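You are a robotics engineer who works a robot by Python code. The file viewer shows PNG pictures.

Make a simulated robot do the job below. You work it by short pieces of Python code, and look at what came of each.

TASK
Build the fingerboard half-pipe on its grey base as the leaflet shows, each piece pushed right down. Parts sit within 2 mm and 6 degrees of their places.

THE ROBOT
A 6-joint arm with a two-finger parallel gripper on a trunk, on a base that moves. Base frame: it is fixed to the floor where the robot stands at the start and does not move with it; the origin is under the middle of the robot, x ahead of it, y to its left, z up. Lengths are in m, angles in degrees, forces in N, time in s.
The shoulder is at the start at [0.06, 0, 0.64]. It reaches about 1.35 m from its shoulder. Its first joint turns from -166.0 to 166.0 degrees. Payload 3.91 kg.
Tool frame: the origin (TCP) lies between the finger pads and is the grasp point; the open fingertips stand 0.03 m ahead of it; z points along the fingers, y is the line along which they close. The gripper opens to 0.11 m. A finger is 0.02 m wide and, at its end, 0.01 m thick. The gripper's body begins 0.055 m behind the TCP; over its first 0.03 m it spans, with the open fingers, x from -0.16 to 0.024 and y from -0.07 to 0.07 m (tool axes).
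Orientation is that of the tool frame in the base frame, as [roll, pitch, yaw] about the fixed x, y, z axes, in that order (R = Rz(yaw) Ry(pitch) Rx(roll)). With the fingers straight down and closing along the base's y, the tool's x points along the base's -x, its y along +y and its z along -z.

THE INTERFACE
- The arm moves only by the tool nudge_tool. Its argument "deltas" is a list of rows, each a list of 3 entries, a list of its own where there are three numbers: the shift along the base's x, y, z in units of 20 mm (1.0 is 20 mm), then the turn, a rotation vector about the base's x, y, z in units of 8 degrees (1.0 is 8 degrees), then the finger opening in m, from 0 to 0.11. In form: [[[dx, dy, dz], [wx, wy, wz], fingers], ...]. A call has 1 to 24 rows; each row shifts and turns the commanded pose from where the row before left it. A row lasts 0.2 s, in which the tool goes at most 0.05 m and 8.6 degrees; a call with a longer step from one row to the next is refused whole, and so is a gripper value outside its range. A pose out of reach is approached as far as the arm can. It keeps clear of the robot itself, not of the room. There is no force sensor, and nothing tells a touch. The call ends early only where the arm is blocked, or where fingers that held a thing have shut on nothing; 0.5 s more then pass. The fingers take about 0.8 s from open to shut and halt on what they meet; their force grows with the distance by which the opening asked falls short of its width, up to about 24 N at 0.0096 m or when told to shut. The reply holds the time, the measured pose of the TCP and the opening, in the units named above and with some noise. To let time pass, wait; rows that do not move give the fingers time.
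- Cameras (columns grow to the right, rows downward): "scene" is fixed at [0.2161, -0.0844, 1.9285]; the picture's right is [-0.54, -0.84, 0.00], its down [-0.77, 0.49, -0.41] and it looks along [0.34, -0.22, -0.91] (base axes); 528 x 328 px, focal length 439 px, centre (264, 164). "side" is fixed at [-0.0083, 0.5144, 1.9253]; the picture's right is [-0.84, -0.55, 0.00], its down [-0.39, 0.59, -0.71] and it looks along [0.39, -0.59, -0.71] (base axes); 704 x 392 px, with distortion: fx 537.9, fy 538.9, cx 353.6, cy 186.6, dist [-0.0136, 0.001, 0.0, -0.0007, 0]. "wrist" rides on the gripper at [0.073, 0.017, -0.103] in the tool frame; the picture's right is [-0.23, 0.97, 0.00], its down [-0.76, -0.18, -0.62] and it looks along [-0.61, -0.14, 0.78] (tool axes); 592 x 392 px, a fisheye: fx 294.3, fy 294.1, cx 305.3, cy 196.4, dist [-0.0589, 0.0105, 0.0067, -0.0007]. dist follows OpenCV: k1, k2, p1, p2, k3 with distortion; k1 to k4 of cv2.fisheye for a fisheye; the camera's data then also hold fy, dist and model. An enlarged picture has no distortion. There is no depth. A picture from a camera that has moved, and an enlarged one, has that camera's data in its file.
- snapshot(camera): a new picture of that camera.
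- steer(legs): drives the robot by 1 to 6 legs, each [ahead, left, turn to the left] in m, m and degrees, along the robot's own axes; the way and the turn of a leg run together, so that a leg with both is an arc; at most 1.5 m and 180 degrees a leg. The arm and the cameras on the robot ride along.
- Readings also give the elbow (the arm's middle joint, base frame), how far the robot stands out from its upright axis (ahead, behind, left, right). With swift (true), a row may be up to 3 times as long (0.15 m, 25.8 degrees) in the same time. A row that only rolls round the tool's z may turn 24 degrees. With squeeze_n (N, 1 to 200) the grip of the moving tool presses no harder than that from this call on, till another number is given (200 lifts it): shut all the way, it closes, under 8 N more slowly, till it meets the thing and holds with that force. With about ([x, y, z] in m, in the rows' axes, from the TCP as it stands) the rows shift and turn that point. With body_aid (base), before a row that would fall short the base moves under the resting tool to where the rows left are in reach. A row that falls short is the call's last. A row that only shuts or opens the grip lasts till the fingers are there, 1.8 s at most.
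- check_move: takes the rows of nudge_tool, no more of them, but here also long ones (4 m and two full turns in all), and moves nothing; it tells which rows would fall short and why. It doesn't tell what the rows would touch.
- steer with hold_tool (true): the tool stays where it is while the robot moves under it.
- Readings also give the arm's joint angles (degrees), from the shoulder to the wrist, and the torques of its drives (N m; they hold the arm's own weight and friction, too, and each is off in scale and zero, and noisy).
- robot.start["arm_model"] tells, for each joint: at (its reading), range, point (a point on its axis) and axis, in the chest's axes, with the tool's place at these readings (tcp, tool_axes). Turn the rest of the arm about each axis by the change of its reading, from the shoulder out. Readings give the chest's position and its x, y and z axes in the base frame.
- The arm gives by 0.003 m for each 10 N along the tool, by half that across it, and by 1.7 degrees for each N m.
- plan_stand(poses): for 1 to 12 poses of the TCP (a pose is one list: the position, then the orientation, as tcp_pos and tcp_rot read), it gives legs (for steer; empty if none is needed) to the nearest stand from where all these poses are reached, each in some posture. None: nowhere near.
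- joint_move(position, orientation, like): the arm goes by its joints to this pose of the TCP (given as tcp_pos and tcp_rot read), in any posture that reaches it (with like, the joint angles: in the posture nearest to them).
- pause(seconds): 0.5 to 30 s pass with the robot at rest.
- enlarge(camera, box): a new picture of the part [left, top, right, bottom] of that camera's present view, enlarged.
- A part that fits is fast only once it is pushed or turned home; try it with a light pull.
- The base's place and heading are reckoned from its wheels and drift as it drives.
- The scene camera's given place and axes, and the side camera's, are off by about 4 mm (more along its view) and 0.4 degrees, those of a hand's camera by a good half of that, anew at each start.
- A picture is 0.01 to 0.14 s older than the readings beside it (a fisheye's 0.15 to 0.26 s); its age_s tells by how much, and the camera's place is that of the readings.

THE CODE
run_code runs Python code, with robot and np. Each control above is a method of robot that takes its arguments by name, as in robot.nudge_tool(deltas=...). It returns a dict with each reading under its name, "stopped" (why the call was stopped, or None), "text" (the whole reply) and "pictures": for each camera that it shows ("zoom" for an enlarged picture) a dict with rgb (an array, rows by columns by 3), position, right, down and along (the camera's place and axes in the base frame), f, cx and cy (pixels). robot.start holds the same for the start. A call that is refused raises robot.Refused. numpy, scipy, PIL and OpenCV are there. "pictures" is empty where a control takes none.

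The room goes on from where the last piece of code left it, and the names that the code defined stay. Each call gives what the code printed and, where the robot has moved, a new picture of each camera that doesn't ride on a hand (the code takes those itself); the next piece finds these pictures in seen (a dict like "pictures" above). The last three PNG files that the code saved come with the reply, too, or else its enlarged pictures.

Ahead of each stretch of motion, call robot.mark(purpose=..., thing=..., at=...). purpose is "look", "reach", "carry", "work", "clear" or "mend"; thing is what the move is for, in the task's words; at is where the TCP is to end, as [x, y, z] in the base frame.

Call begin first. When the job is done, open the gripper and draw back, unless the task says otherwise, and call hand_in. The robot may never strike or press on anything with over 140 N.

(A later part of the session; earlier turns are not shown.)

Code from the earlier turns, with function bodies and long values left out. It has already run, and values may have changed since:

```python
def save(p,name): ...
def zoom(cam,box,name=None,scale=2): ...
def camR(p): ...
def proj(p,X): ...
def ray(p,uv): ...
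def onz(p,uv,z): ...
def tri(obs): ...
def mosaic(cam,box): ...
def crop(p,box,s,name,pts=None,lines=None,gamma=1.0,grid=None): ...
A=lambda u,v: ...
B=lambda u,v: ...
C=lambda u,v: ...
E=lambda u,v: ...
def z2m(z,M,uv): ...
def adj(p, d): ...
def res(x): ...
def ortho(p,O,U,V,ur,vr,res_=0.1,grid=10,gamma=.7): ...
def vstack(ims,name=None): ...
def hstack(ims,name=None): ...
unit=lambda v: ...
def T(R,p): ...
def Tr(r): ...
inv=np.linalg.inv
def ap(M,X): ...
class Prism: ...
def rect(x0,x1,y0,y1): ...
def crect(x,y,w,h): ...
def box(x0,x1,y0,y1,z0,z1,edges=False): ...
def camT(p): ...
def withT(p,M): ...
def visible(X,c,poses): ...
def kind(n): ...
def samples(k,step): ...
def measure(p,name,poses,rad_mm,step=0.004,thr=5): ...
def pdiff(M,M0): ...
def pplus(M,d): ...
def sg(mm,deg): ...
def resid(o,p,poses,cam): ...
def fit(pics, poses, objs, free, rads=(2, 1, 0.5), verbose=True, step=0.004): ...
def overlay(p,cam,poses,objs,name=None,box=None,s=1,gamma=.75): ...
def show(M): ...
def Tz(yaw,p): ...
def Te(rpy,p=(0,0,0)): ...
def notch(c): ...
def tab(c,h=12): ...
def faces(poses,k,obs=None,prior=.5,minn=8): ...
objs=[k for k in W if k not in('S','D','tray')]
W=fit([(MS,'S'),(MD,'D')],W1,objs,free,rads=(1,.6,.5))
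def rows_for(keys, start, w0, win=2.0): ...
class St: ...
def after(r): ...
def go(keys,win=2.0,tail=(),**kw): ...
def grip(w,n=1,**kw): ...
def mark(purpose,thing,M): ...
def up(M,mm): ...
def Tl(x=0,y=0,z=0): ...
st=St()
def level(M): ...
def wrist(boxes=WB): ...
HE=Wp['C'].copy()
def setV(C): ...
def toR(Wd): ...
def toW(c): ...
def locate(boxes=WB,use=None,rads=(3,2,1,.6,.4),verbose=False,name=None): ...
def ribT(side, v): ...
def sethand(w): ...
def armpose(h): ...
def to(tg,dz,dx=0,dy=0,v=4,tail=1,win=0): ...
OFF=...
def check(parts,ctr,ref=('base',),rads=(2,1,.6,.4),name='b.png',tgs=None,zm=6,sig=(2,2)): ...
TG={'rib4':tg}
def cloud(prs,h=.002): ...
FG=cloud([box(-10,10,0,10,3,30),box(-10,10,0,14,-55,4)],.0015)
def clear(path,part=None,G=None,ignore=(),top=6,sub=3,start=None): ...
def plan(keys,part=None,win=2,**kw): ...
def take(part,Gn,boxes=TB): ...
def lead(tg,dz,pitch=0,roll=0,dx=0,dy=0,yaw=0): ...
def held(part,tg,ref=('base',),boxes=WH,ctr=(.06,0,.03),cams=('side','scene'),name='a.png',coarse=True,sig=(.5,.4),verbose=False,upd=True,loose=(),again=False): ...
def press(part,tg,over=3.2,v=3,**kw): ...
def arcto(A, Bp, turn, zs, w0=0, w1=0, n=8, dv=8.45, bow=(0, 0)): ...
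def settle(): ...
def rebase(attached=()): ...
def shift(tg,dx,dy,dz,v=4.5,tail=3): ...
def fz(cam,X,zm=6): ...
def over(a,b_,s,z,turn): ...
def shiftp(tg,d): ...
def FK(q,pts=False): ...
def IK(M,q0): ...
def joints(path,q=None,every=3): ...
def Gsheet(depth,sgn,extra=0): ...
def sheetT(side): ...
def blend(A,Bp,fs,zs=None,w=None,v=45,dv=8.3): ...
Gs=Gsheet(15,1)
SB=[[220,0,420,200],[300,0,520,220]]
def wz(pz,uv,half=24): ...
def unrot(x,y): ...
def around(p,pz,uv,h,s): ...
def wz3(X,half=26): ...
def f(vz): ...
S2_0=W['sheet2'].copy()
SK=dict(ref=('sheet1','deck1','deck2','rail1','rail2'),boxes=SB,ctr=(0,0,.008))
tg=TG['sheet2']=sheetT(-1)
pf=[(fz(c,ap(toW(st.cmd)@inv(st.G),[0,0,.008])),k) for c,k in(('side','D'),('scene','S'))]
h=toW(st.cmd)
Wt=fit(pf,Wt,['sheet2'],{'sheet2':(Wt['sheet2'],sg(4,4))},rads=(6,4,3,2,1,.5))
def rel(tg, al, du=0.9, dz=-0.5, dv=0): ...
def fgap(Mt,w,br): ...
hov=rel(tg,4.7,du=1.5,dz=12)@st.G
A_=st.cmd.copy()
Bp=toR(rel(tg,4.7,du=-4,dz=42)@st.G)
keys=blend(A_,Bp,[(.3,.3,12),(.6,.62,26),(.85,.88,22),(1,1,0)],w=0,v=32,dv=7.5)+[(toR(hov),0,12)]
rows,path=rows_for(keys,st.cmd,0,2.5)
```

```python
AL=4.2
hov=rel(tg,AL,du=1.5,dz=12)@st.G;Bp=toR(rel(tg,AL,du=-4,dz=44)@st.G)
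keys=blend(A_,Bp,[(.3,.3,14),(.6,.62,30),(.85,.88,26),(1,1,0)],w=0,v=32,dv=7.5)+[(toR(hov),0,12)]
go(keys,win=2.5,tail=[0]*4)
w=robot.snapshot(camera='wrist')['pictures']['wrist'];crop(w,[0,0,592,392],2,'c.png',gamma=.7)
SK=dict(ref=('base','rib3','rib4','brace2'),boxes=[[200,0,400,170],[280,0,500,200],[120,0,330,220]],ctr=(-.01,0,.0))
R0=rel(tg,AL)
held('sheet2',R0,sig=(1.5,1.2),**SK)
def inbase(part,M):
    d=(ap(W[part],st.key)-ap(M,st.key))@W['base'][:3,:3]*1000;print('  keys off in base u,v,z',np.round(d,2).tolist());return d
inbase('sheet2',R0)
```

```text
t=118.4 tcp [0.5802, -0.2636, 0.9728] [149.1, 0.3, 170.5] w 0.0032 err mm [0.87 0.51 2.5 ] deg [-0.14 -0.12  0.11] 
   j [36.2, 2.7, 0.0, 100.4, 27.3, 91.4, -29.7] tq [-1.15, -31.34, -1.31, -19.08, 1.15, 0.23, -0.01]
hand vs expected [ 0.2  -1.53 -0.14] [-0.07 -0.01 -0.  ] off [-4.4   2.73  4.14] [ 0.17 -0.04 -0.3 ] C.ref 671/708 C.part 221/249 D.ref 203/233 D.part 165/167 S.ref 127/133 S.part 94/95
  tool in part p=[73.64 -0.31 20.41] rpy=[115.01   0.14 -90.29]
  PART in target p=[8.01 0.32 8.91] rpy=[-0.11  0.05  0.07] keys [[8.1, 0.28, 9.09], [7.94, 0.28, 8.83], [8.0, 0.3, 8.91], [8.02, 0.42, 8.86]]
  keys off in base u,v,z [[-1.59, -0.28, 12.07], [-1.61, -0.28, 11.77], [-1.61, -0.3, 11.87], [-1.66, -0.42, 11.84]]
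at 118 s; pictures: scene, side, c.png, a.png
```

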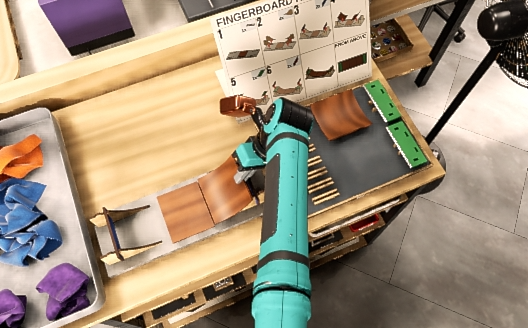

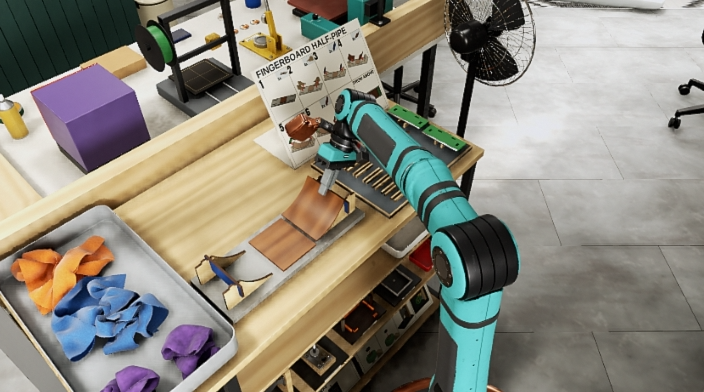

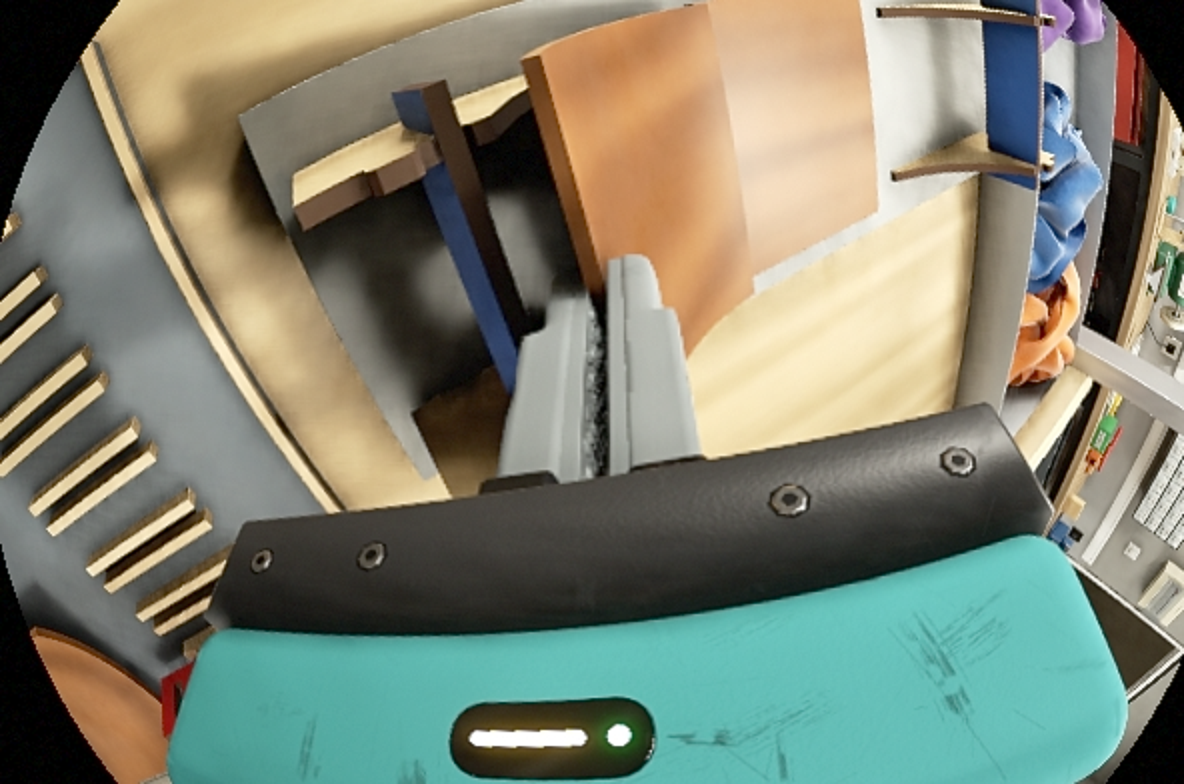

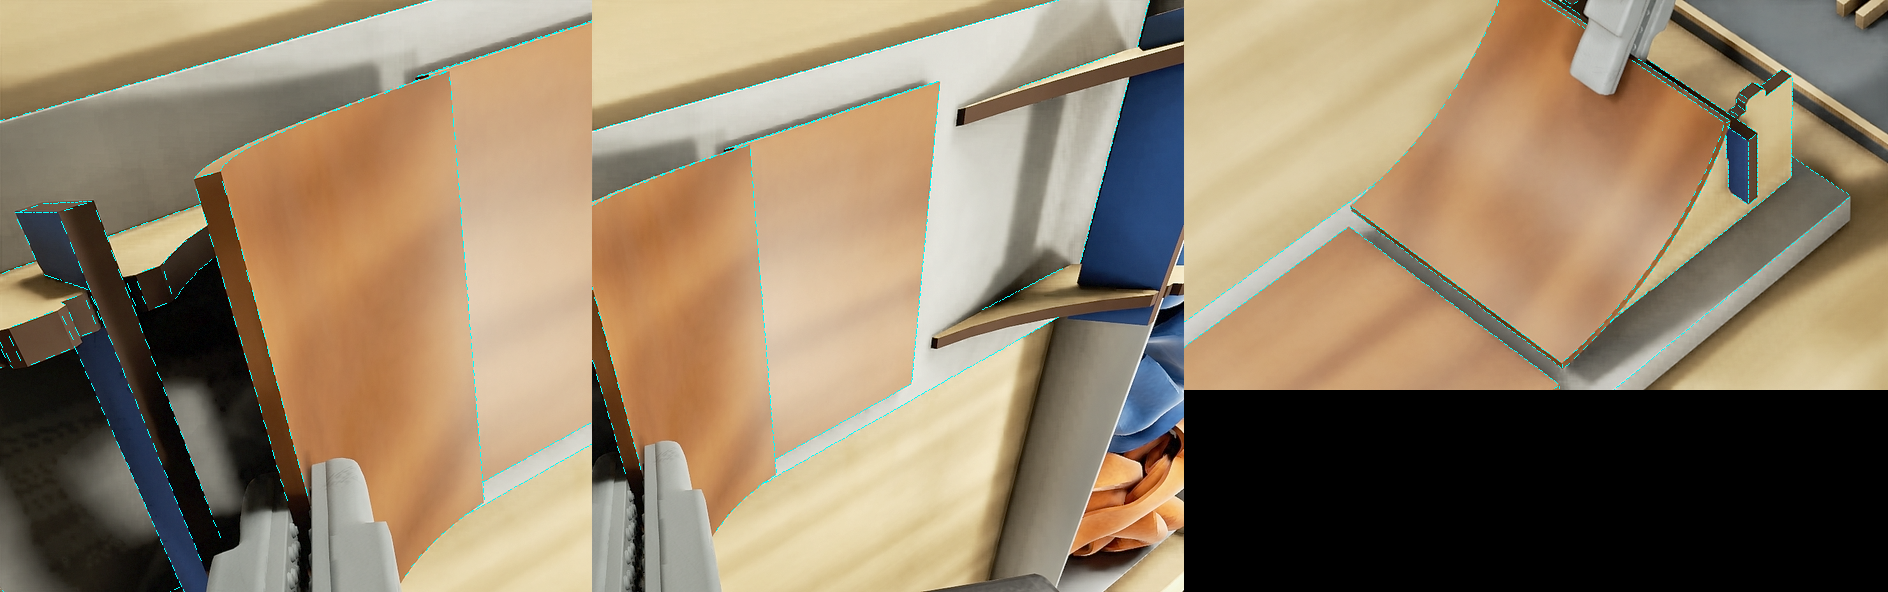

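```python
go([(shiftp(W['base'],[.7,.1,-7]),0,3.6)],win=0,tail=[0]*3)
held('sheet2',R0,sig=(.3,.4),**SK);d=inbase('sheet2',R0)
```

```text
t=119.5 tcp [0.5803, -0.2637, 0.9644] [149.1, 0.3, 170.5] w 0.0032 err mm [ 0.96 -0.3   1.1 ] deg [-0.14 -0.12  0.11] 
   j [36.2, 2.8, 0.0, 101.0, 27.4, 90.7, -29.9] tq [-0.75, -31.68, -0.86, -18.4, 1.08, 0.21, -0.07]
hand vs expected [ 0.12 -0.22  0.04] [ 0.   -0.02 -0.  ] off [-4.52  2.94  4.1 ] [ 0.17 -0.02 -0.29] C.ref 630/681 C.part 221/249 D.ref 219/245 D.part 150/150 S.ref 129/133 S.part 95/96
  tool in part p=[73.67 -0.32 20.4 ] rpy=[115.01   0.12 -90.31]
  PART in target p=[3.64 0.38 3.46] rpy=[-0.08  0.06  0.08] keys [[3.75, 0.32, 3.6], [3.57, 0.32, 3.43], [3.64, 0.37, 3.46], [3.66, 0.49, 3.39]]
  keys off in base u,v,z [[-1.08, -0.32, 5.09], [-1.02, -0.32, 4.84], [-1.06, -0.37, 4.9], [-1.12, -0.49, 4.86]]
at 120 s; pictures: scene, side, a.png
```

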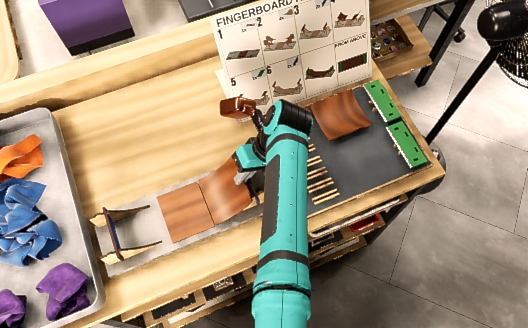

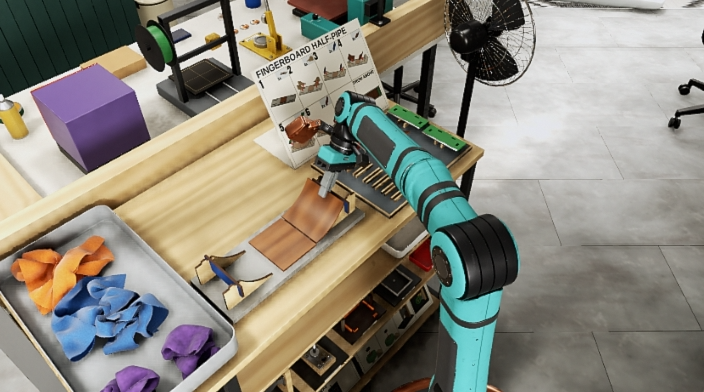

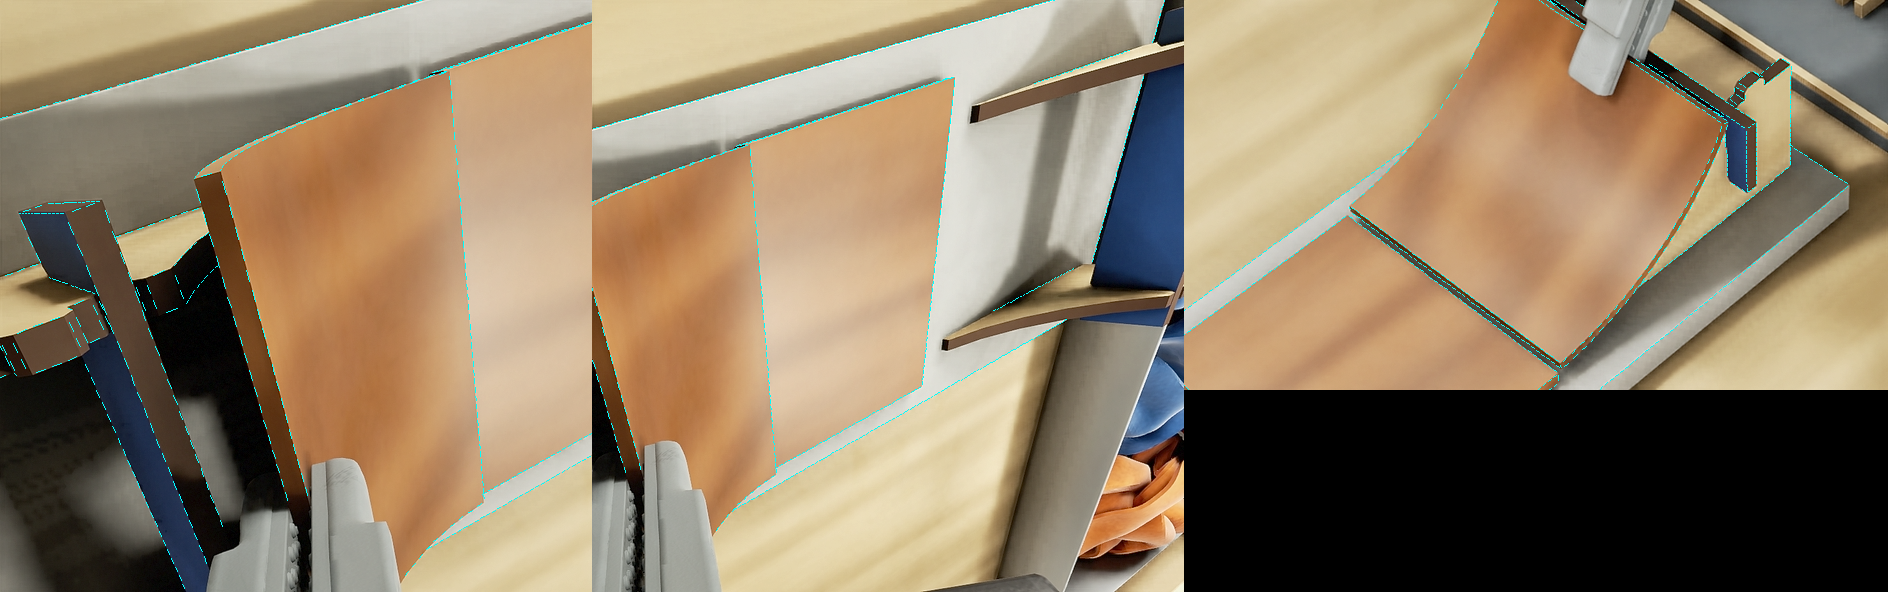

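```python
go([(shiftp(W['base'],[1.2,.15,-5.1]),0,2.8)],win=0,tail=[0]*3)
held('sheet2',R0,sig=(.4,.6),**SK);d=inbase('sheet2',R0);print([fgap(st.V,w,'brace2') for w in(.0032,.008,.012)])
p=fz('side',ap(W['base'],[-.075,.03,.01]));q=fz('scene',ap(W['base'],[-.085,.01,.01]));hstack([crop(p,[100,0,604,390],1.8,None),crop(q,[0,0,528,328],1.8,None)],'b.png')
```

```text
t=120.6 tcp [0.5792, -0.2603, 0.9601] [149.3, 0.1, 170.6] w 0.0032 err mm [-0.18  1.89  1.9 ] deg [-0.31  0.11  0.21] 
   j [36.0, 2.7, 0.0, 101.6, 27.3, 90.2, -30.1] tq [-2.15, -31.33, -1.12, -18.97, 1.16, 0.27, 0.05]
hand vs expected [-0.5   0.85  0.14] [-0.11 -0.03  0.04] off [-4.02  2.1   3.96] [ 0.28  0.01 -0.33] C.ref 673/731 C.part 233/256 D.ref 233/256 D.part 110/126 S.ref 132/139 S.part 96/97
  tool in part p=[73.55 -0.31 20.45] rpy=[115.26   0.18 -90.35]
  PART in target p=[-0.69 -0.46  0.59] rpy=[-0.07  0.2   0.13] keys [[-0.49, -0.57, 0.89], [-0.78, -0.57, 0.73], [-0.72, -0.47, 0.6], [-0.63, -0.31, 0.38]]
  keys off in base u,v,z [[0.9, 0.57, 0.46], [1.05, 0.57, 0.16], [0.93, 0.47, 0.09], [0.74, 0.31, -0.04]]
[(np.float64(5.19), np.float64(13.9)), (np.float64(2.79), np.float64(13.9)), (np.float64(0.79), np.float64(13.9))]
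at 121 s; pictures: scene, side, a.png, b.png
```

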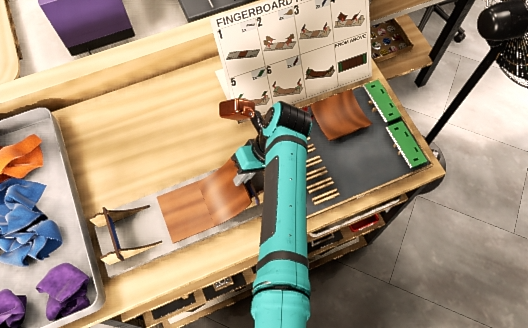

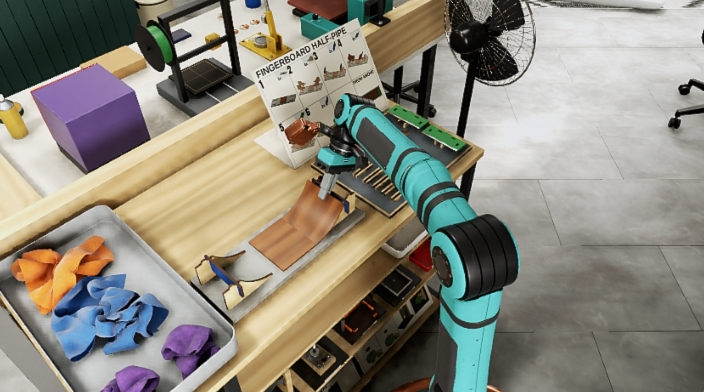

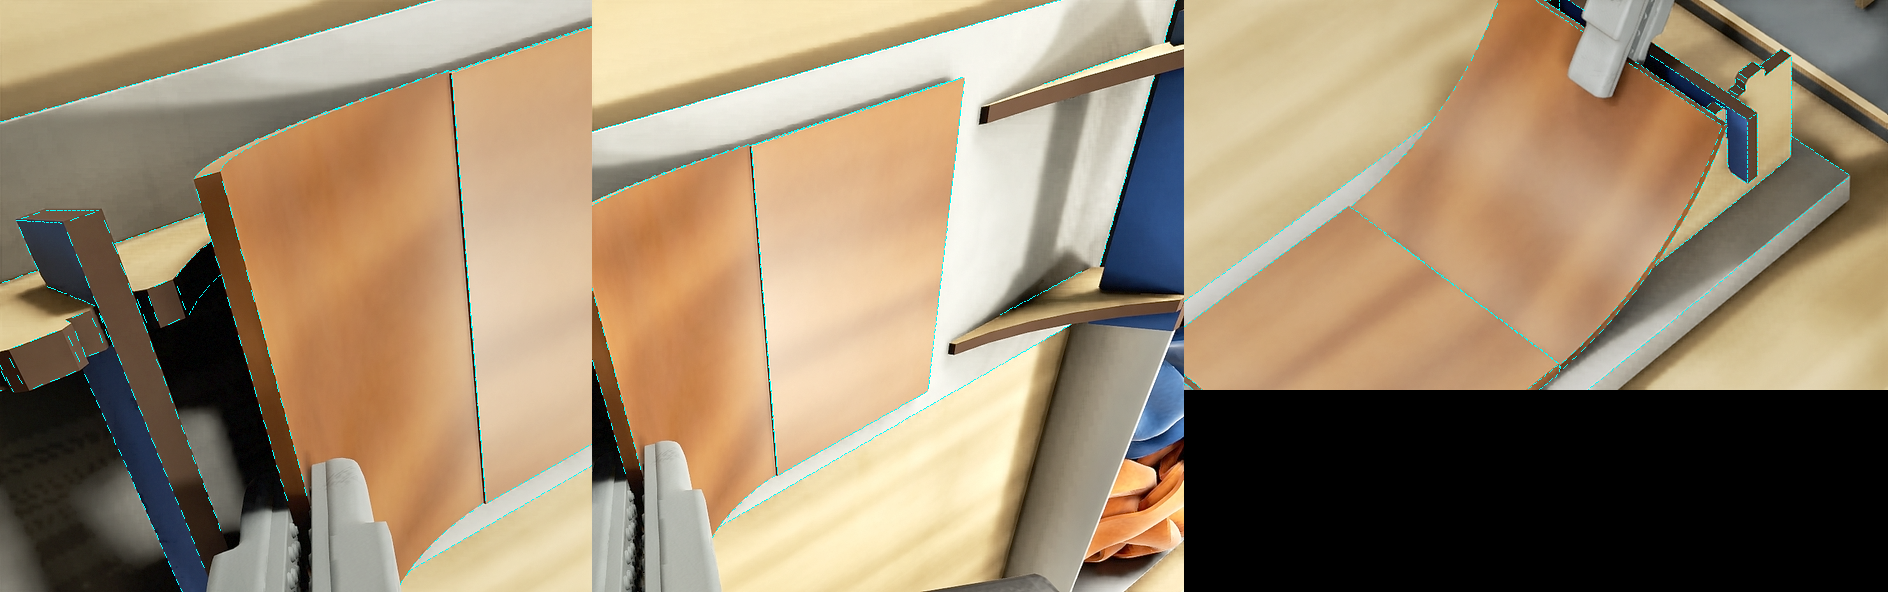

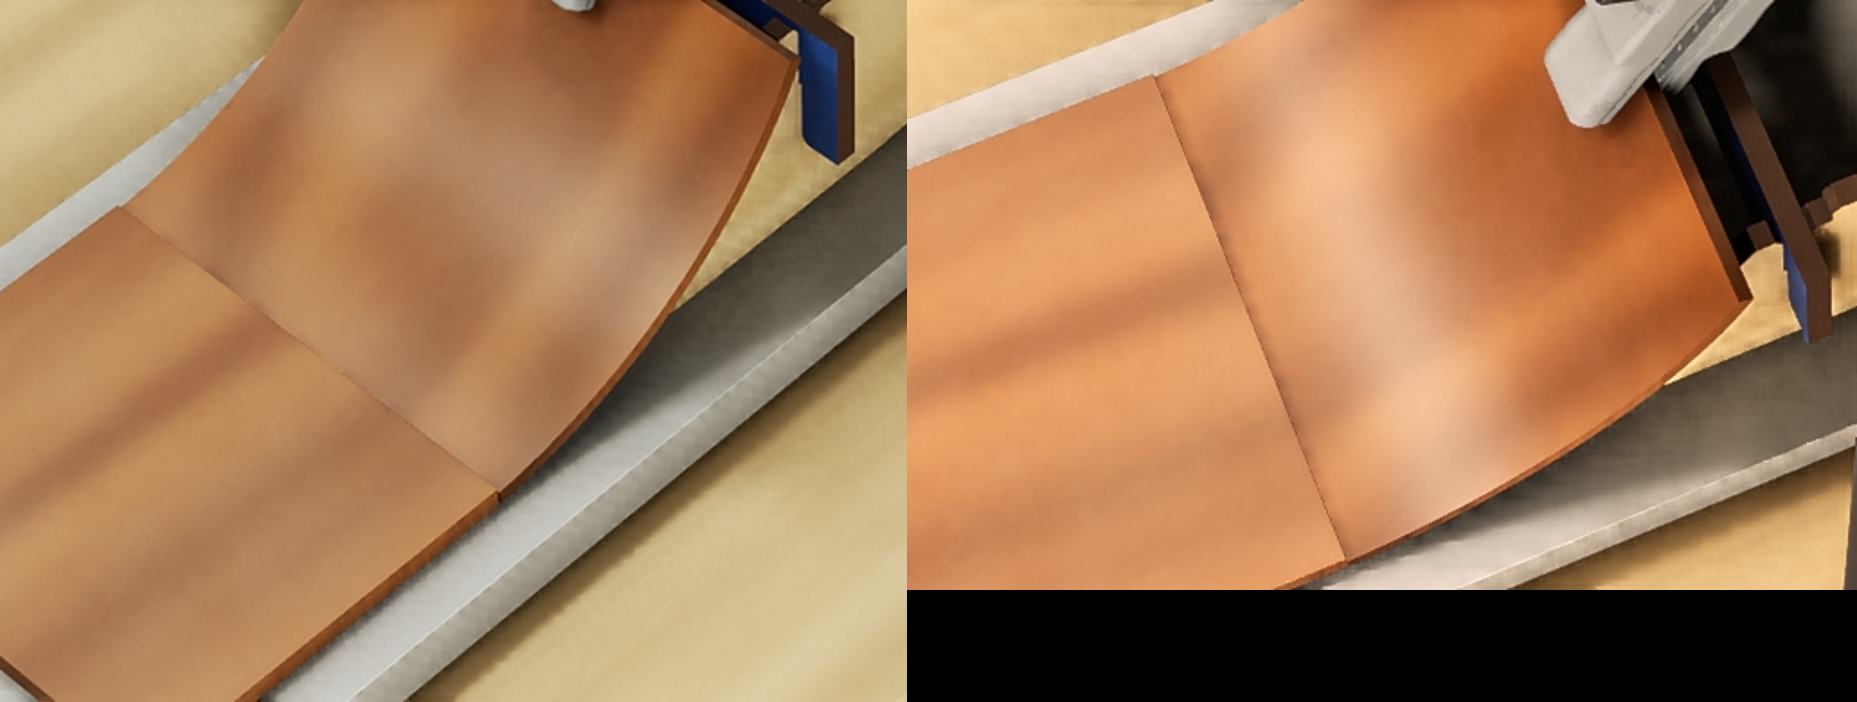

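```python
mark('clear','curved sheet 1',st.cmd@Tl(0,0,-30));grip(.012,n=2)
held('sheet2',tg,sig=(4,3),upd=False,**SK);d=inbase('sheet2',tg)
p=fz('side',ap(W['base'],[-.11,.02,.03]));q=fz('scene',ap(W['base'],[-.11,.01,.03]));hstack([crop(p,[100,0,604,390],1.8,None),crop(q,[0,0,528,328],1.8,None)],'b.png')
```

```text
t=121.4 tcp [0.5796, -0.2602, 0.9611] [149.2, 0.1, 170.5] w 0.012 err mm [0.22 1.99 2.9 ] deg [-0.21  0.1   0.11] 
   j [35.9, 2.8, 0.0, 101.6, 27.3, 90.2, -30.0] tq [-1.52, -31.42, -0.9, -18.49, 1.18, 0.19, 0.01]
hand vs expected [ 0.86  0.37 -0.63] [0.04 0.06 0.02] off [-4.88  1.73  4.59] [ 0.24 -0.05 -0.35] C.ref 669/717 C.part 156/182 D.ref 227/255 D.part 48/76 S.ref 129/135 S.part 49/58
  tool in part p=[74.67  1.83 20.95] rpy=[115.08  -0.31 -89.66]
  PART in target p=[-1.22 -0.82  3.15] rpy=[ 0.42 -4.14 -0.51] keys [[-2.76, -0.39, -1.69], [-1.68, -0.4, -0.75], [-0.64, -0.76, 3.18], [-2.54, -1.45, 7.45]]
  keys off in base u,v,z [[1.55, 0.39, -2.85], [1.08, 0.4, -1.49], [2.15, 0.76, 2.43], [5.92, 1.45, 5.18]]
at 121 s; pictures: scene, side, a.png, b.png
```

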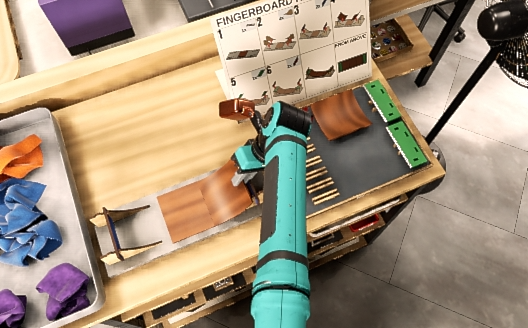

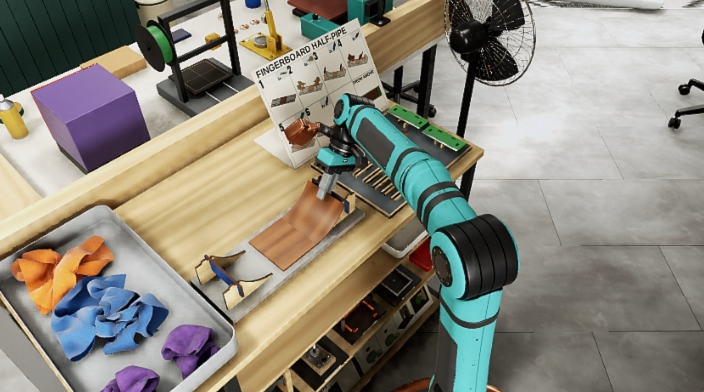

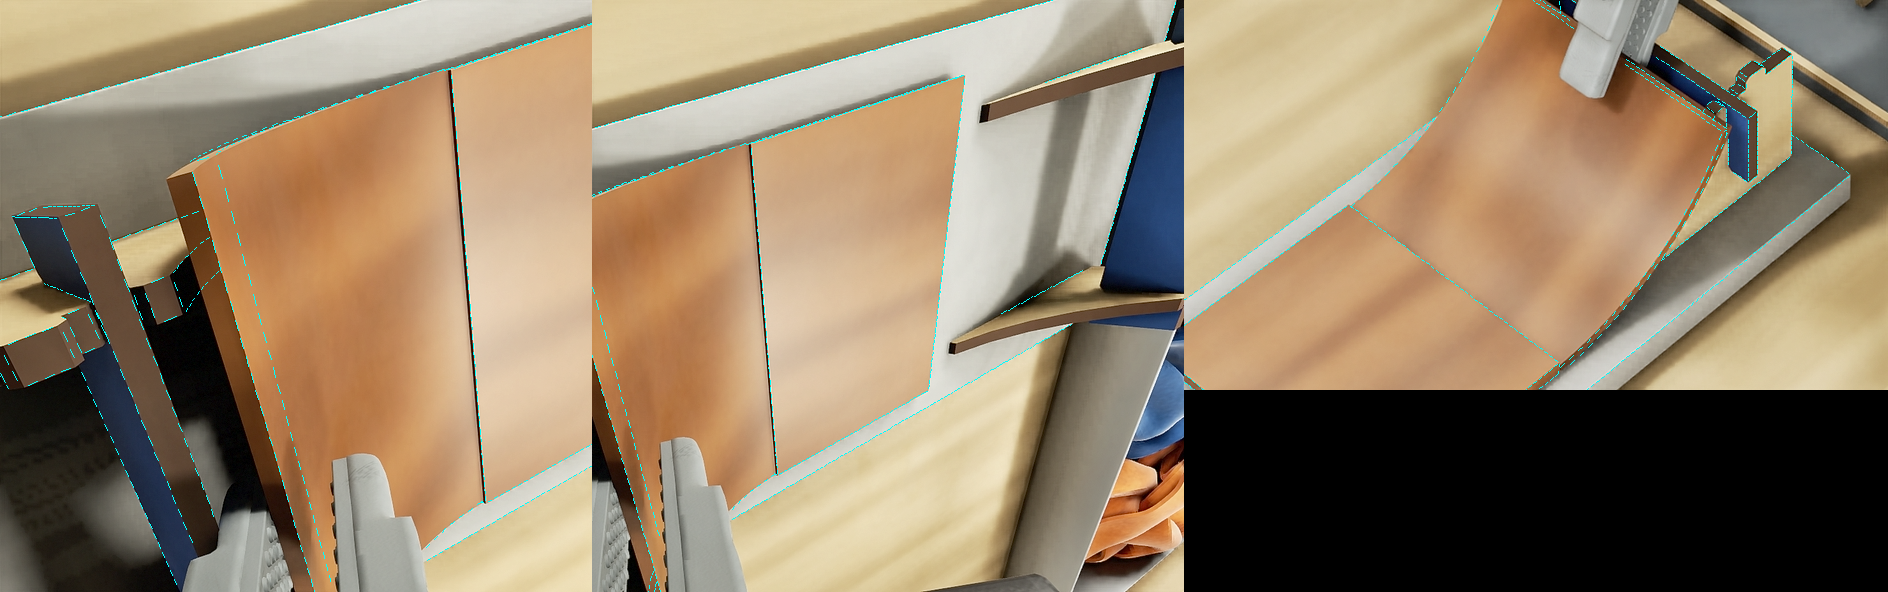

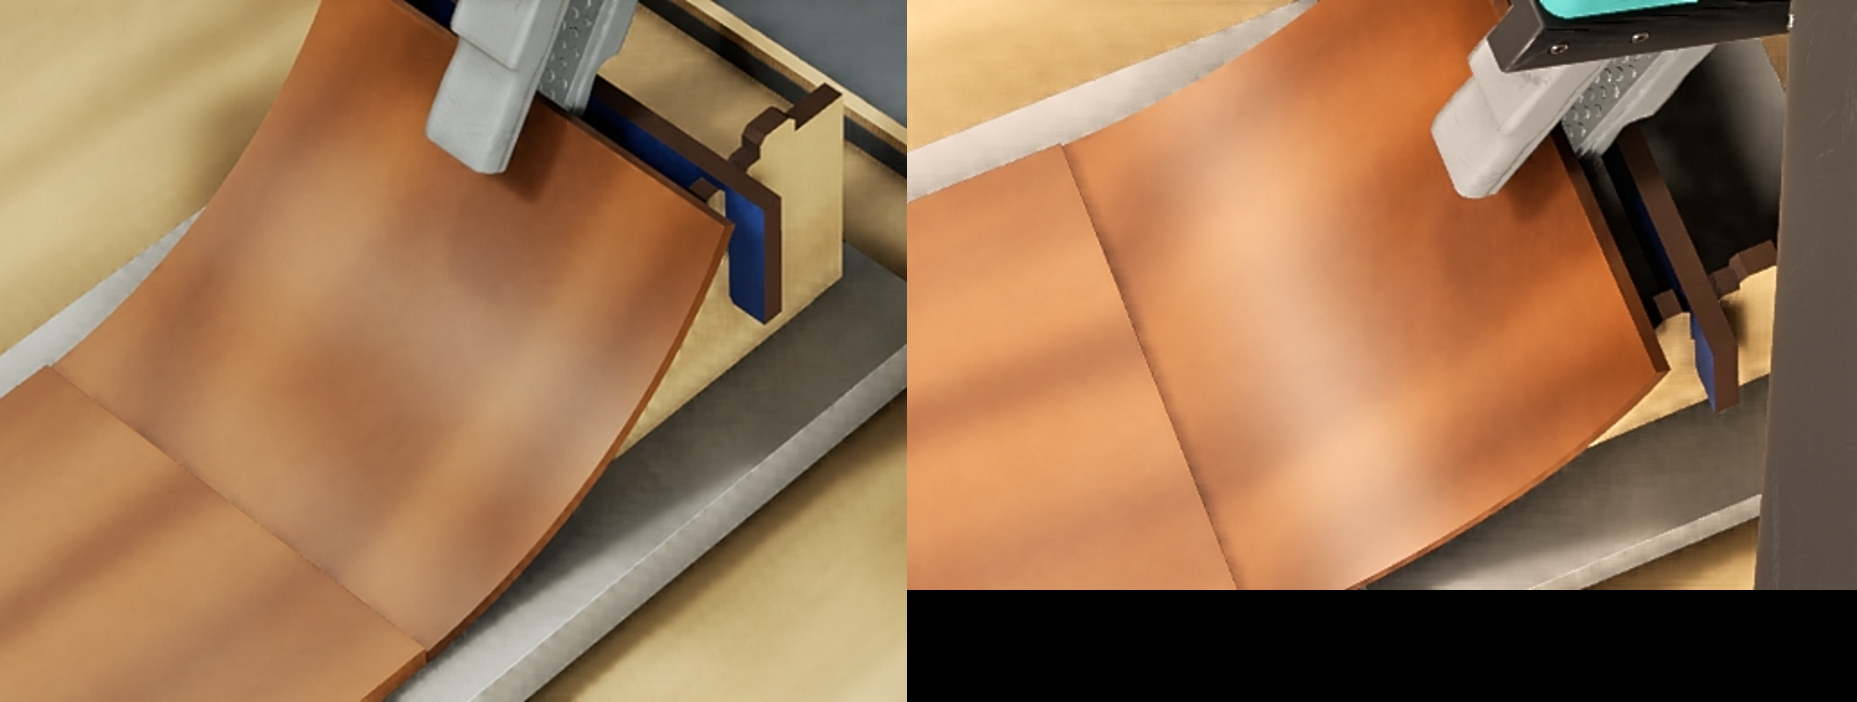

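```python
go([(st.cmd@Tl(0,.5,-3),.012,3),(st.cmd@Tl(0,.5,-24),.012,4.2)],win=0,tail=[.012]*3)
def lookat(part,tg,init,ref,boxes,ctr,loose=(),name='a.png',rads=(3,2,1.2,.8,.5,.35)):
    sethand(st.width);h=toW(st.cmd);Wt=dict(W,hand=h,C=h@HE,arm=armpose(h));Wt[part]=init
    wp=wrist(boxes);pw=[(p,'C') for p in wp];pf=[(fz(c,ap(init,ctr)),k) for c,k in(('side','D'),('scene','S'))]
    Wt=fit(pw,Wt,list(ref),{'C':(Wt['C'],sg(2,.4))},rads=(4,3,2,1,.6),verbose=False);Wt['hand']=Wt['C']@inv(HE)
    fr={'C':(Wt['C'],sg(1,.3)),part:(init,sg(3,3))};fr.update({k:(W[k],sg(.3,.3)) for k in loose})
    Wt=fit(pw+pf,Wt,list(ref)+[part],fr,rads=rads);setV(Wt['C'])
    for k in(part,)+tuple(loose):W[k]=Wt[k];print(k,'in its place',show(inv(TG[k])@W[k]))
    hstack([overlay(p,c,Wt,list(ref)+[part]) for p,c in pw[:1]+pf],name);st.wp=wp;st.pf=pf;st.Wt=Wt
lookat('sheet2',tg,tg,loose=('rib3','rib4','brace2'),**SK);d=inbase('sheet2',tg)
p=fz('side',ap(W['base'],[-.11,.02,.03]));q=fz('scene',ap(W['base'],[-.11,.01,.03]));hstack([crop(p,[100,0,604,390],1.8,None),crop(q,[0,0,528,328],1.8,None)],'b.png')
```

```text
t=123.5 tcp [0.5781, -0.2717, 0.9816] [149.2, 0.1, 170.5] w 0.012 err mm [0.77 2.25 2.57] deg [-0.21  0.1   0.11] 
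   j [36.9, 3.0, 0.0, 99.2, 27.1, 92.6, -29.8] tq [-1.05, -31.02, -1.12, -18.71, 1.03, 0.2, 0.01]
  base C n=102 in=102 med=0.13mm | C n=302 in=301 med=0.06mm | C n=84 in=84 med=0.03mm | D n=157 in=136 med=0.10mm | S n=71 in=63 med=0.18mm
  rib4 C n=23 in=21 med=0.05mm | C n=48 in=46 med=0.04mm | D n=45 in=42 med=0.04mm | S n=20 in=18 med=0.09mm
  brace2 C n=73 in=73 med=0.04mm | C n=72 in=72 med=0.03mm | D n=55 in=53 med=0.08mm | S n=64 in=64 med=0.07mm
  sheet2 C n=117 in=104 med=0.03mm | C n=85 in=74 med=0.06mm | C n=85 in=75 med=0.02mm | D n=135 in=125 med=0.06mm | S n=105 in=105 med=0.12mm
  rib3 C n=19 in=19 med=0.01mm
sheet2 in its place p=[-0.08 -0.43 -0.03] rpy=[-0.03  0.56  0.08]
rib3 in its place p=[-0.41 -0.36 -0.02] rpy=[0.27 0.01 0.05]
rib4 in its place p=[-0.38  0.07  0.24] rpy=[ 0.14 -0.05  0.  ]
brace2 in its place p=[ 0.13 -0.69 -0.33] rpy=[-0.04  0.09  0.01]
  keys off in base u,v,z [[0.14, 0.51, 0.6], [0.27, 0.51, 0.45], [0.12, 0.44, -0.1], [-0.38, 0.34, -0.5]]
at 124 s; pictures: scene, side, a.png, b.png
```

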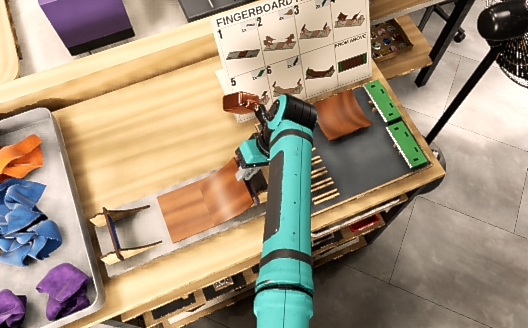

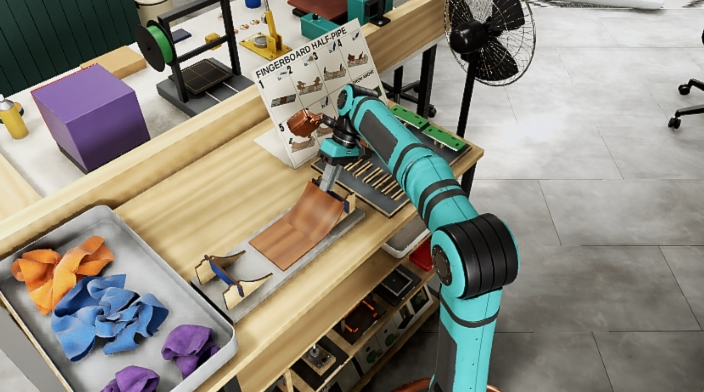

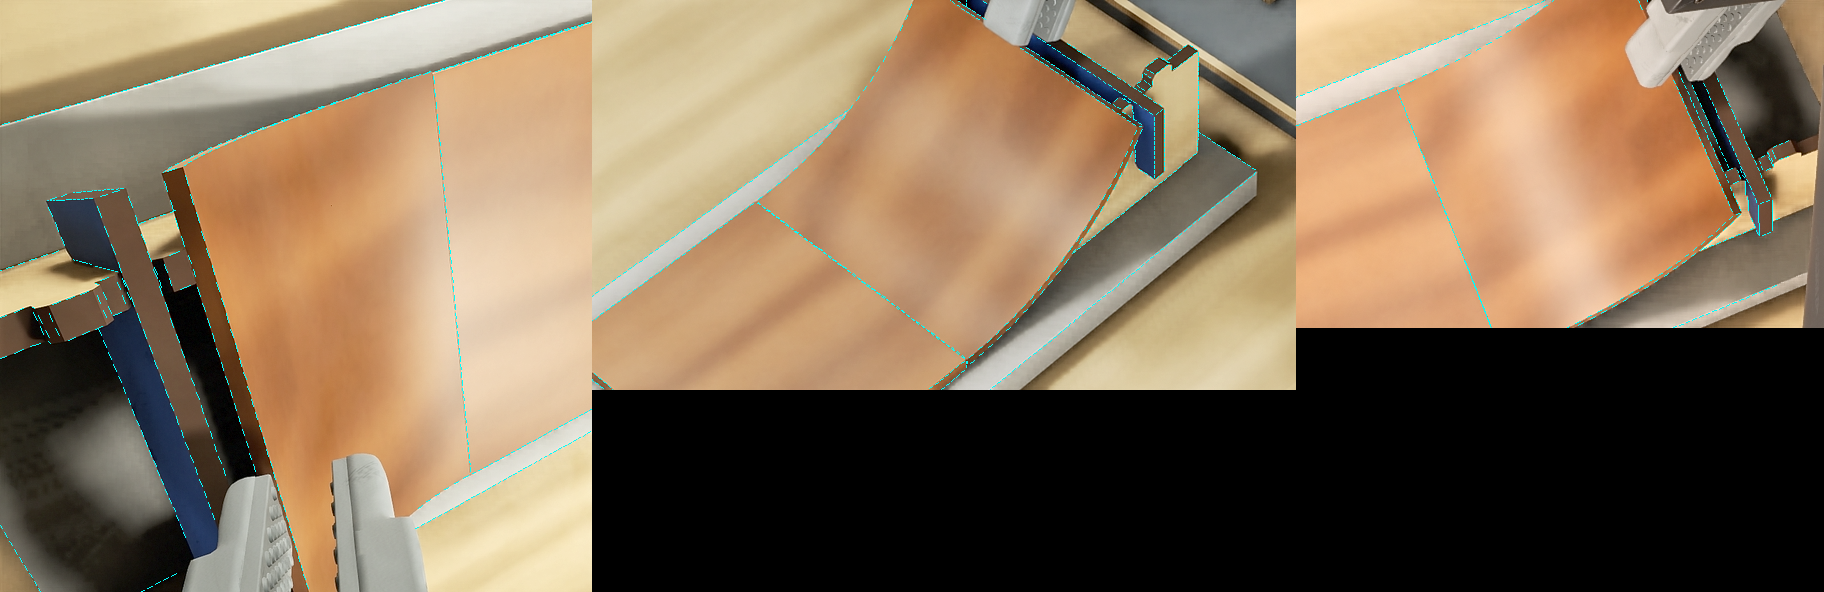

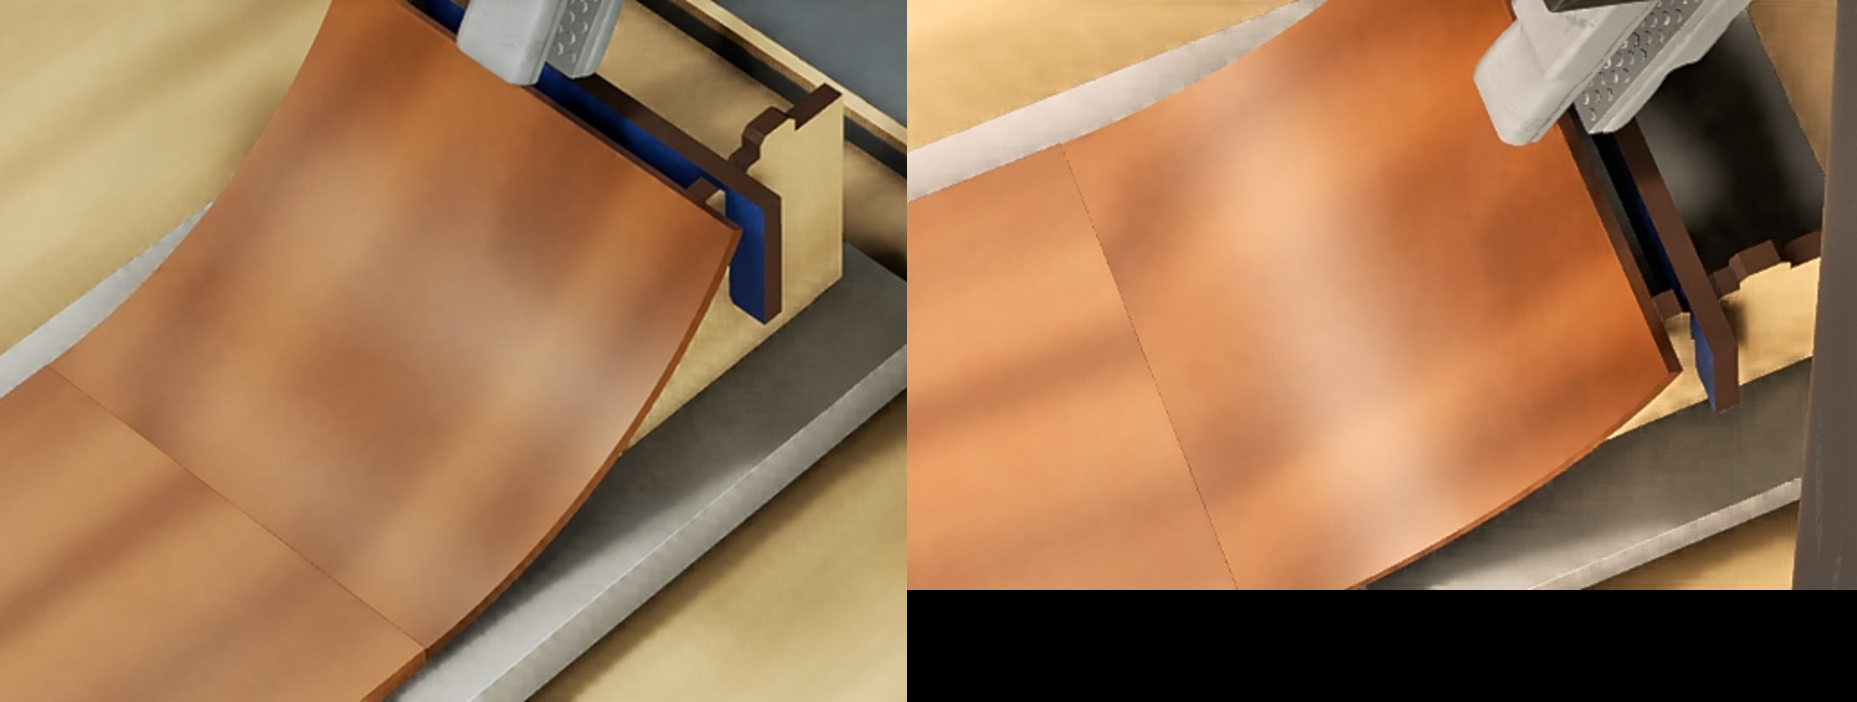

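```python
def boxlines(x0,x1,y0,y1,z0,z1):return box(x0,x1,y0,y1,z0,z1,edges=True).E
L=np.concatenate([boxlines(-24,24,-55,55,-135,-55),boxlines(-160,-105,-35,48,-130,-63),boxlines(-52,-20,-22,22,-105,-60)])
ims=[]
for c,k in(('side','D'),('scene','S')):
    p=withT(fz(c,ap(st.V,[-.05,0,-.08]),4),W[k]);H_,W_=p['rgb'].shape[:2];ims.append(crop(p,[0,0,W_,H_],1.5,None,lines=[ap(st.V,l) for l in L]))
hstack(ims,'a.png')
OFF['Rsheet']=st.off.copy()
gW=W['sheet1']@Gs@Tl(0,.5,0);pre=gW@Tl(0,0,-30)
st.off=np.r_[np.array([-4.8,1.0,4.3])/1000,np.radians([-.05,-.2,-.1])]
A_=st.cmd@Tl(0,6,-26)
keys=[(A_,.013,18)]+blend(A_,toR(gW@Tl(0,0,-62)),[(.25,.15,14),(.5,.42,28),(.78,.75,26),(1,1,4)],w=.015,v=40)+[(toR(pre),.015,16)]
rows,path=rows_for(keys,st.cmd,.012,2);clear(path,top=8);q=joints(path);print(robot.check_move(deltas=rows[:24])['text'])
clear([(gW,.015)],start=pre,top=8)
```

```text
rows 18 clearances: fingers-brace2 8.3@0; fingers-sheet2 12.2@0; fingers-sheet1 15.8@17; fingers-tray 17.6@17; body-tray 21.8@17; fingers-table 22.2@17; gadget-deck2 22.6@17
joints min [ 37.   3.   0.  97.  27.  48. -30.] max [ 65.   6.   0. 113.  79.  94. -14.] end [ 63.   6.   0. 112.  79.  48. -16.] max step [3.8 0.9 0.  1.9 5.2 4.8 2.2]
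every row is in reach
rows 1 clearances: fingers-tray 4.4@0; fingers-sheet1 5.0@0; body-tray 8.5@0; fingers-table 8.9@0; gadget-deck2 9.3@0; body-table 13.2@0
at 124 s; pictures: scene, side, a.png
```

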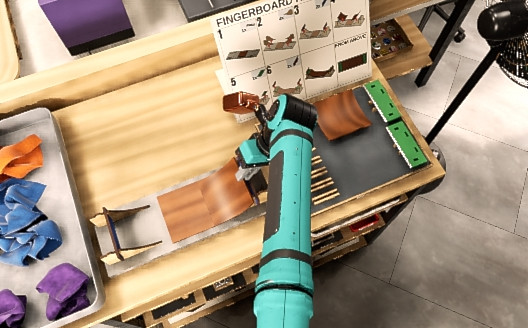

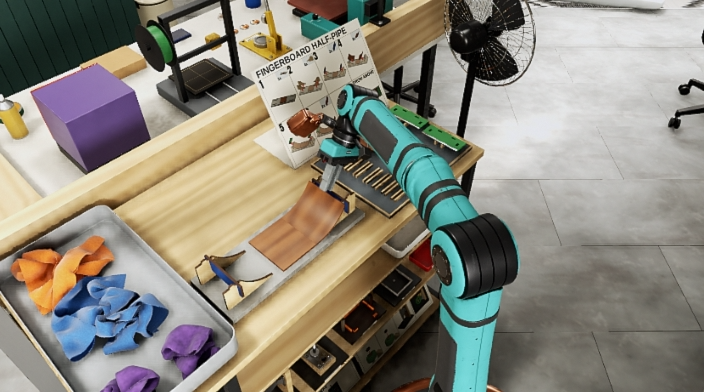

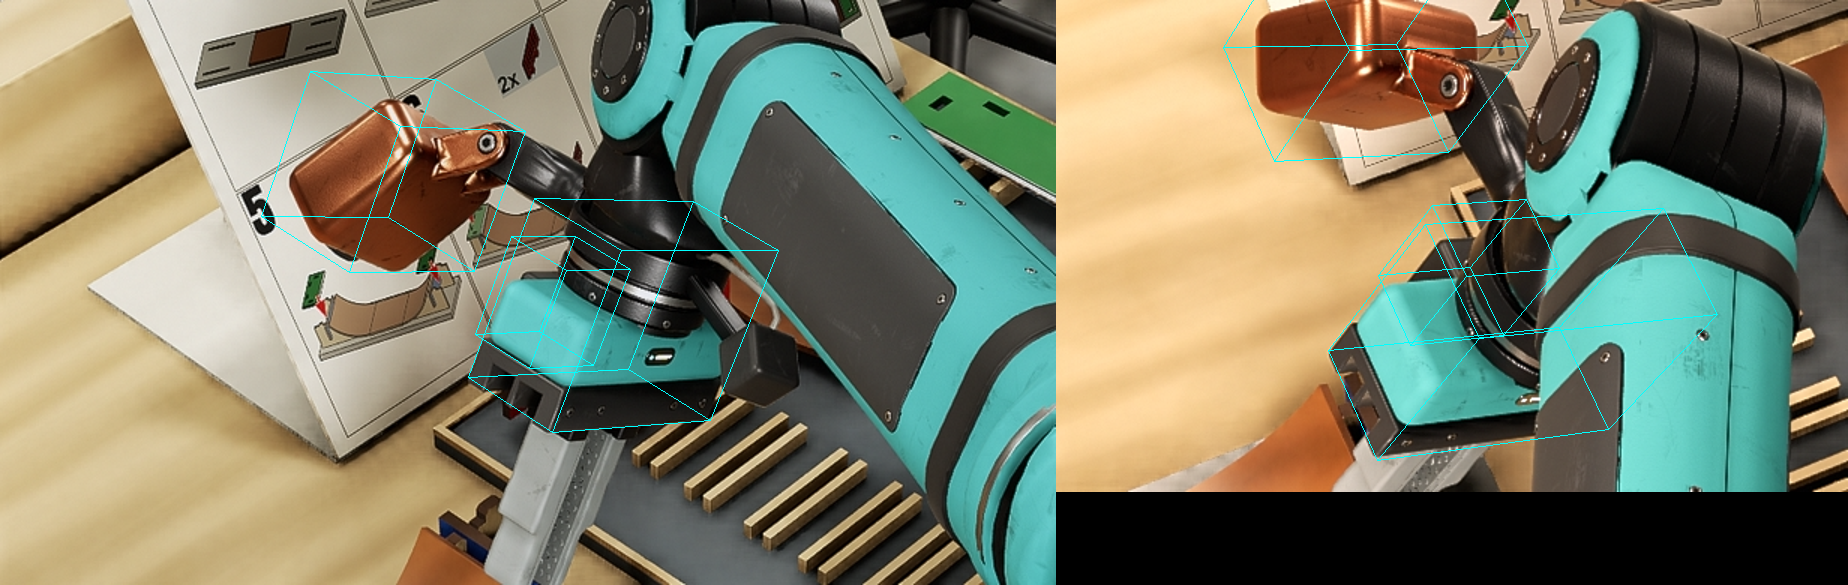

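```python
mark('reach','curved sheet 2',toR(gW));go(keys,tail=[.015]*4)
SB2=[[220,0,420,200],[300,0,520,220],[200,0,480,60]]
USE=['sheet1','deck1','deck2','rail1','rail2']
locate(SB2,use=USE,rads=(5,4,3,2,1,.6,.4),name='a.png');print('tool in grasp frame',show(inv(gW)@st.V))
ims=[]
for c,k in(('side','D'),('scene','S')):
    p=withT(fz(c,ap(st.V,[-.05,-.02,-.04]),5),W[k]);H_,W_=p['rgb'].shape[:2];ims.append(crop(p,[0,0,W_,H_],1.5,None,lines=[ap(st.V,l) for l in L]))
hstack(ims,'b.png')
check(['sheet2'],ap(TG['sheet2'],[0,0,0]),name='c.png')
```

```text
t=128.0 tcp [0.5176, -0.577, 0.9127] [116.6, 0.2, 80.8] w 0.015 err mm [-0.74  1.57  0.99] deg [0.04 0.4  0.02] 
   j [63.2, 5.9, 0.0, 112.4, 79.0, 47.5, -15.5] tq [-1.34, -33.96, -1.33, -18.26, 1.12, 0.22, -0.15]
hand p=[ 523.09 -578.76  906.28] rpy=[116.35   0.38  80.91] vs expected [-0.05  0.81 -1.13] [-0.23 -0.02  0.02] n 611 in 578 off [-4.75  0.19  5.43] [ 0.18 -0.18 -0.12]
tool in grasp frame p=[  0.79  -1.09 -29.66] rpy=[-0.06 -0.08 -0.21]
  sheet2 D n=156 in=143 med=0.04mm | S n=143 in=124 med=0.08mm
  base D n=145 in=128 med=0.09mm | S n=96 in=86 med=0.18mm
sheet2 in its place: p=[-0.02 -0.22 -0.35] rpy=[0.1  0.43 0.06]
at 128 s; pictures: scene, side, a.png, b.png, c.png
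```

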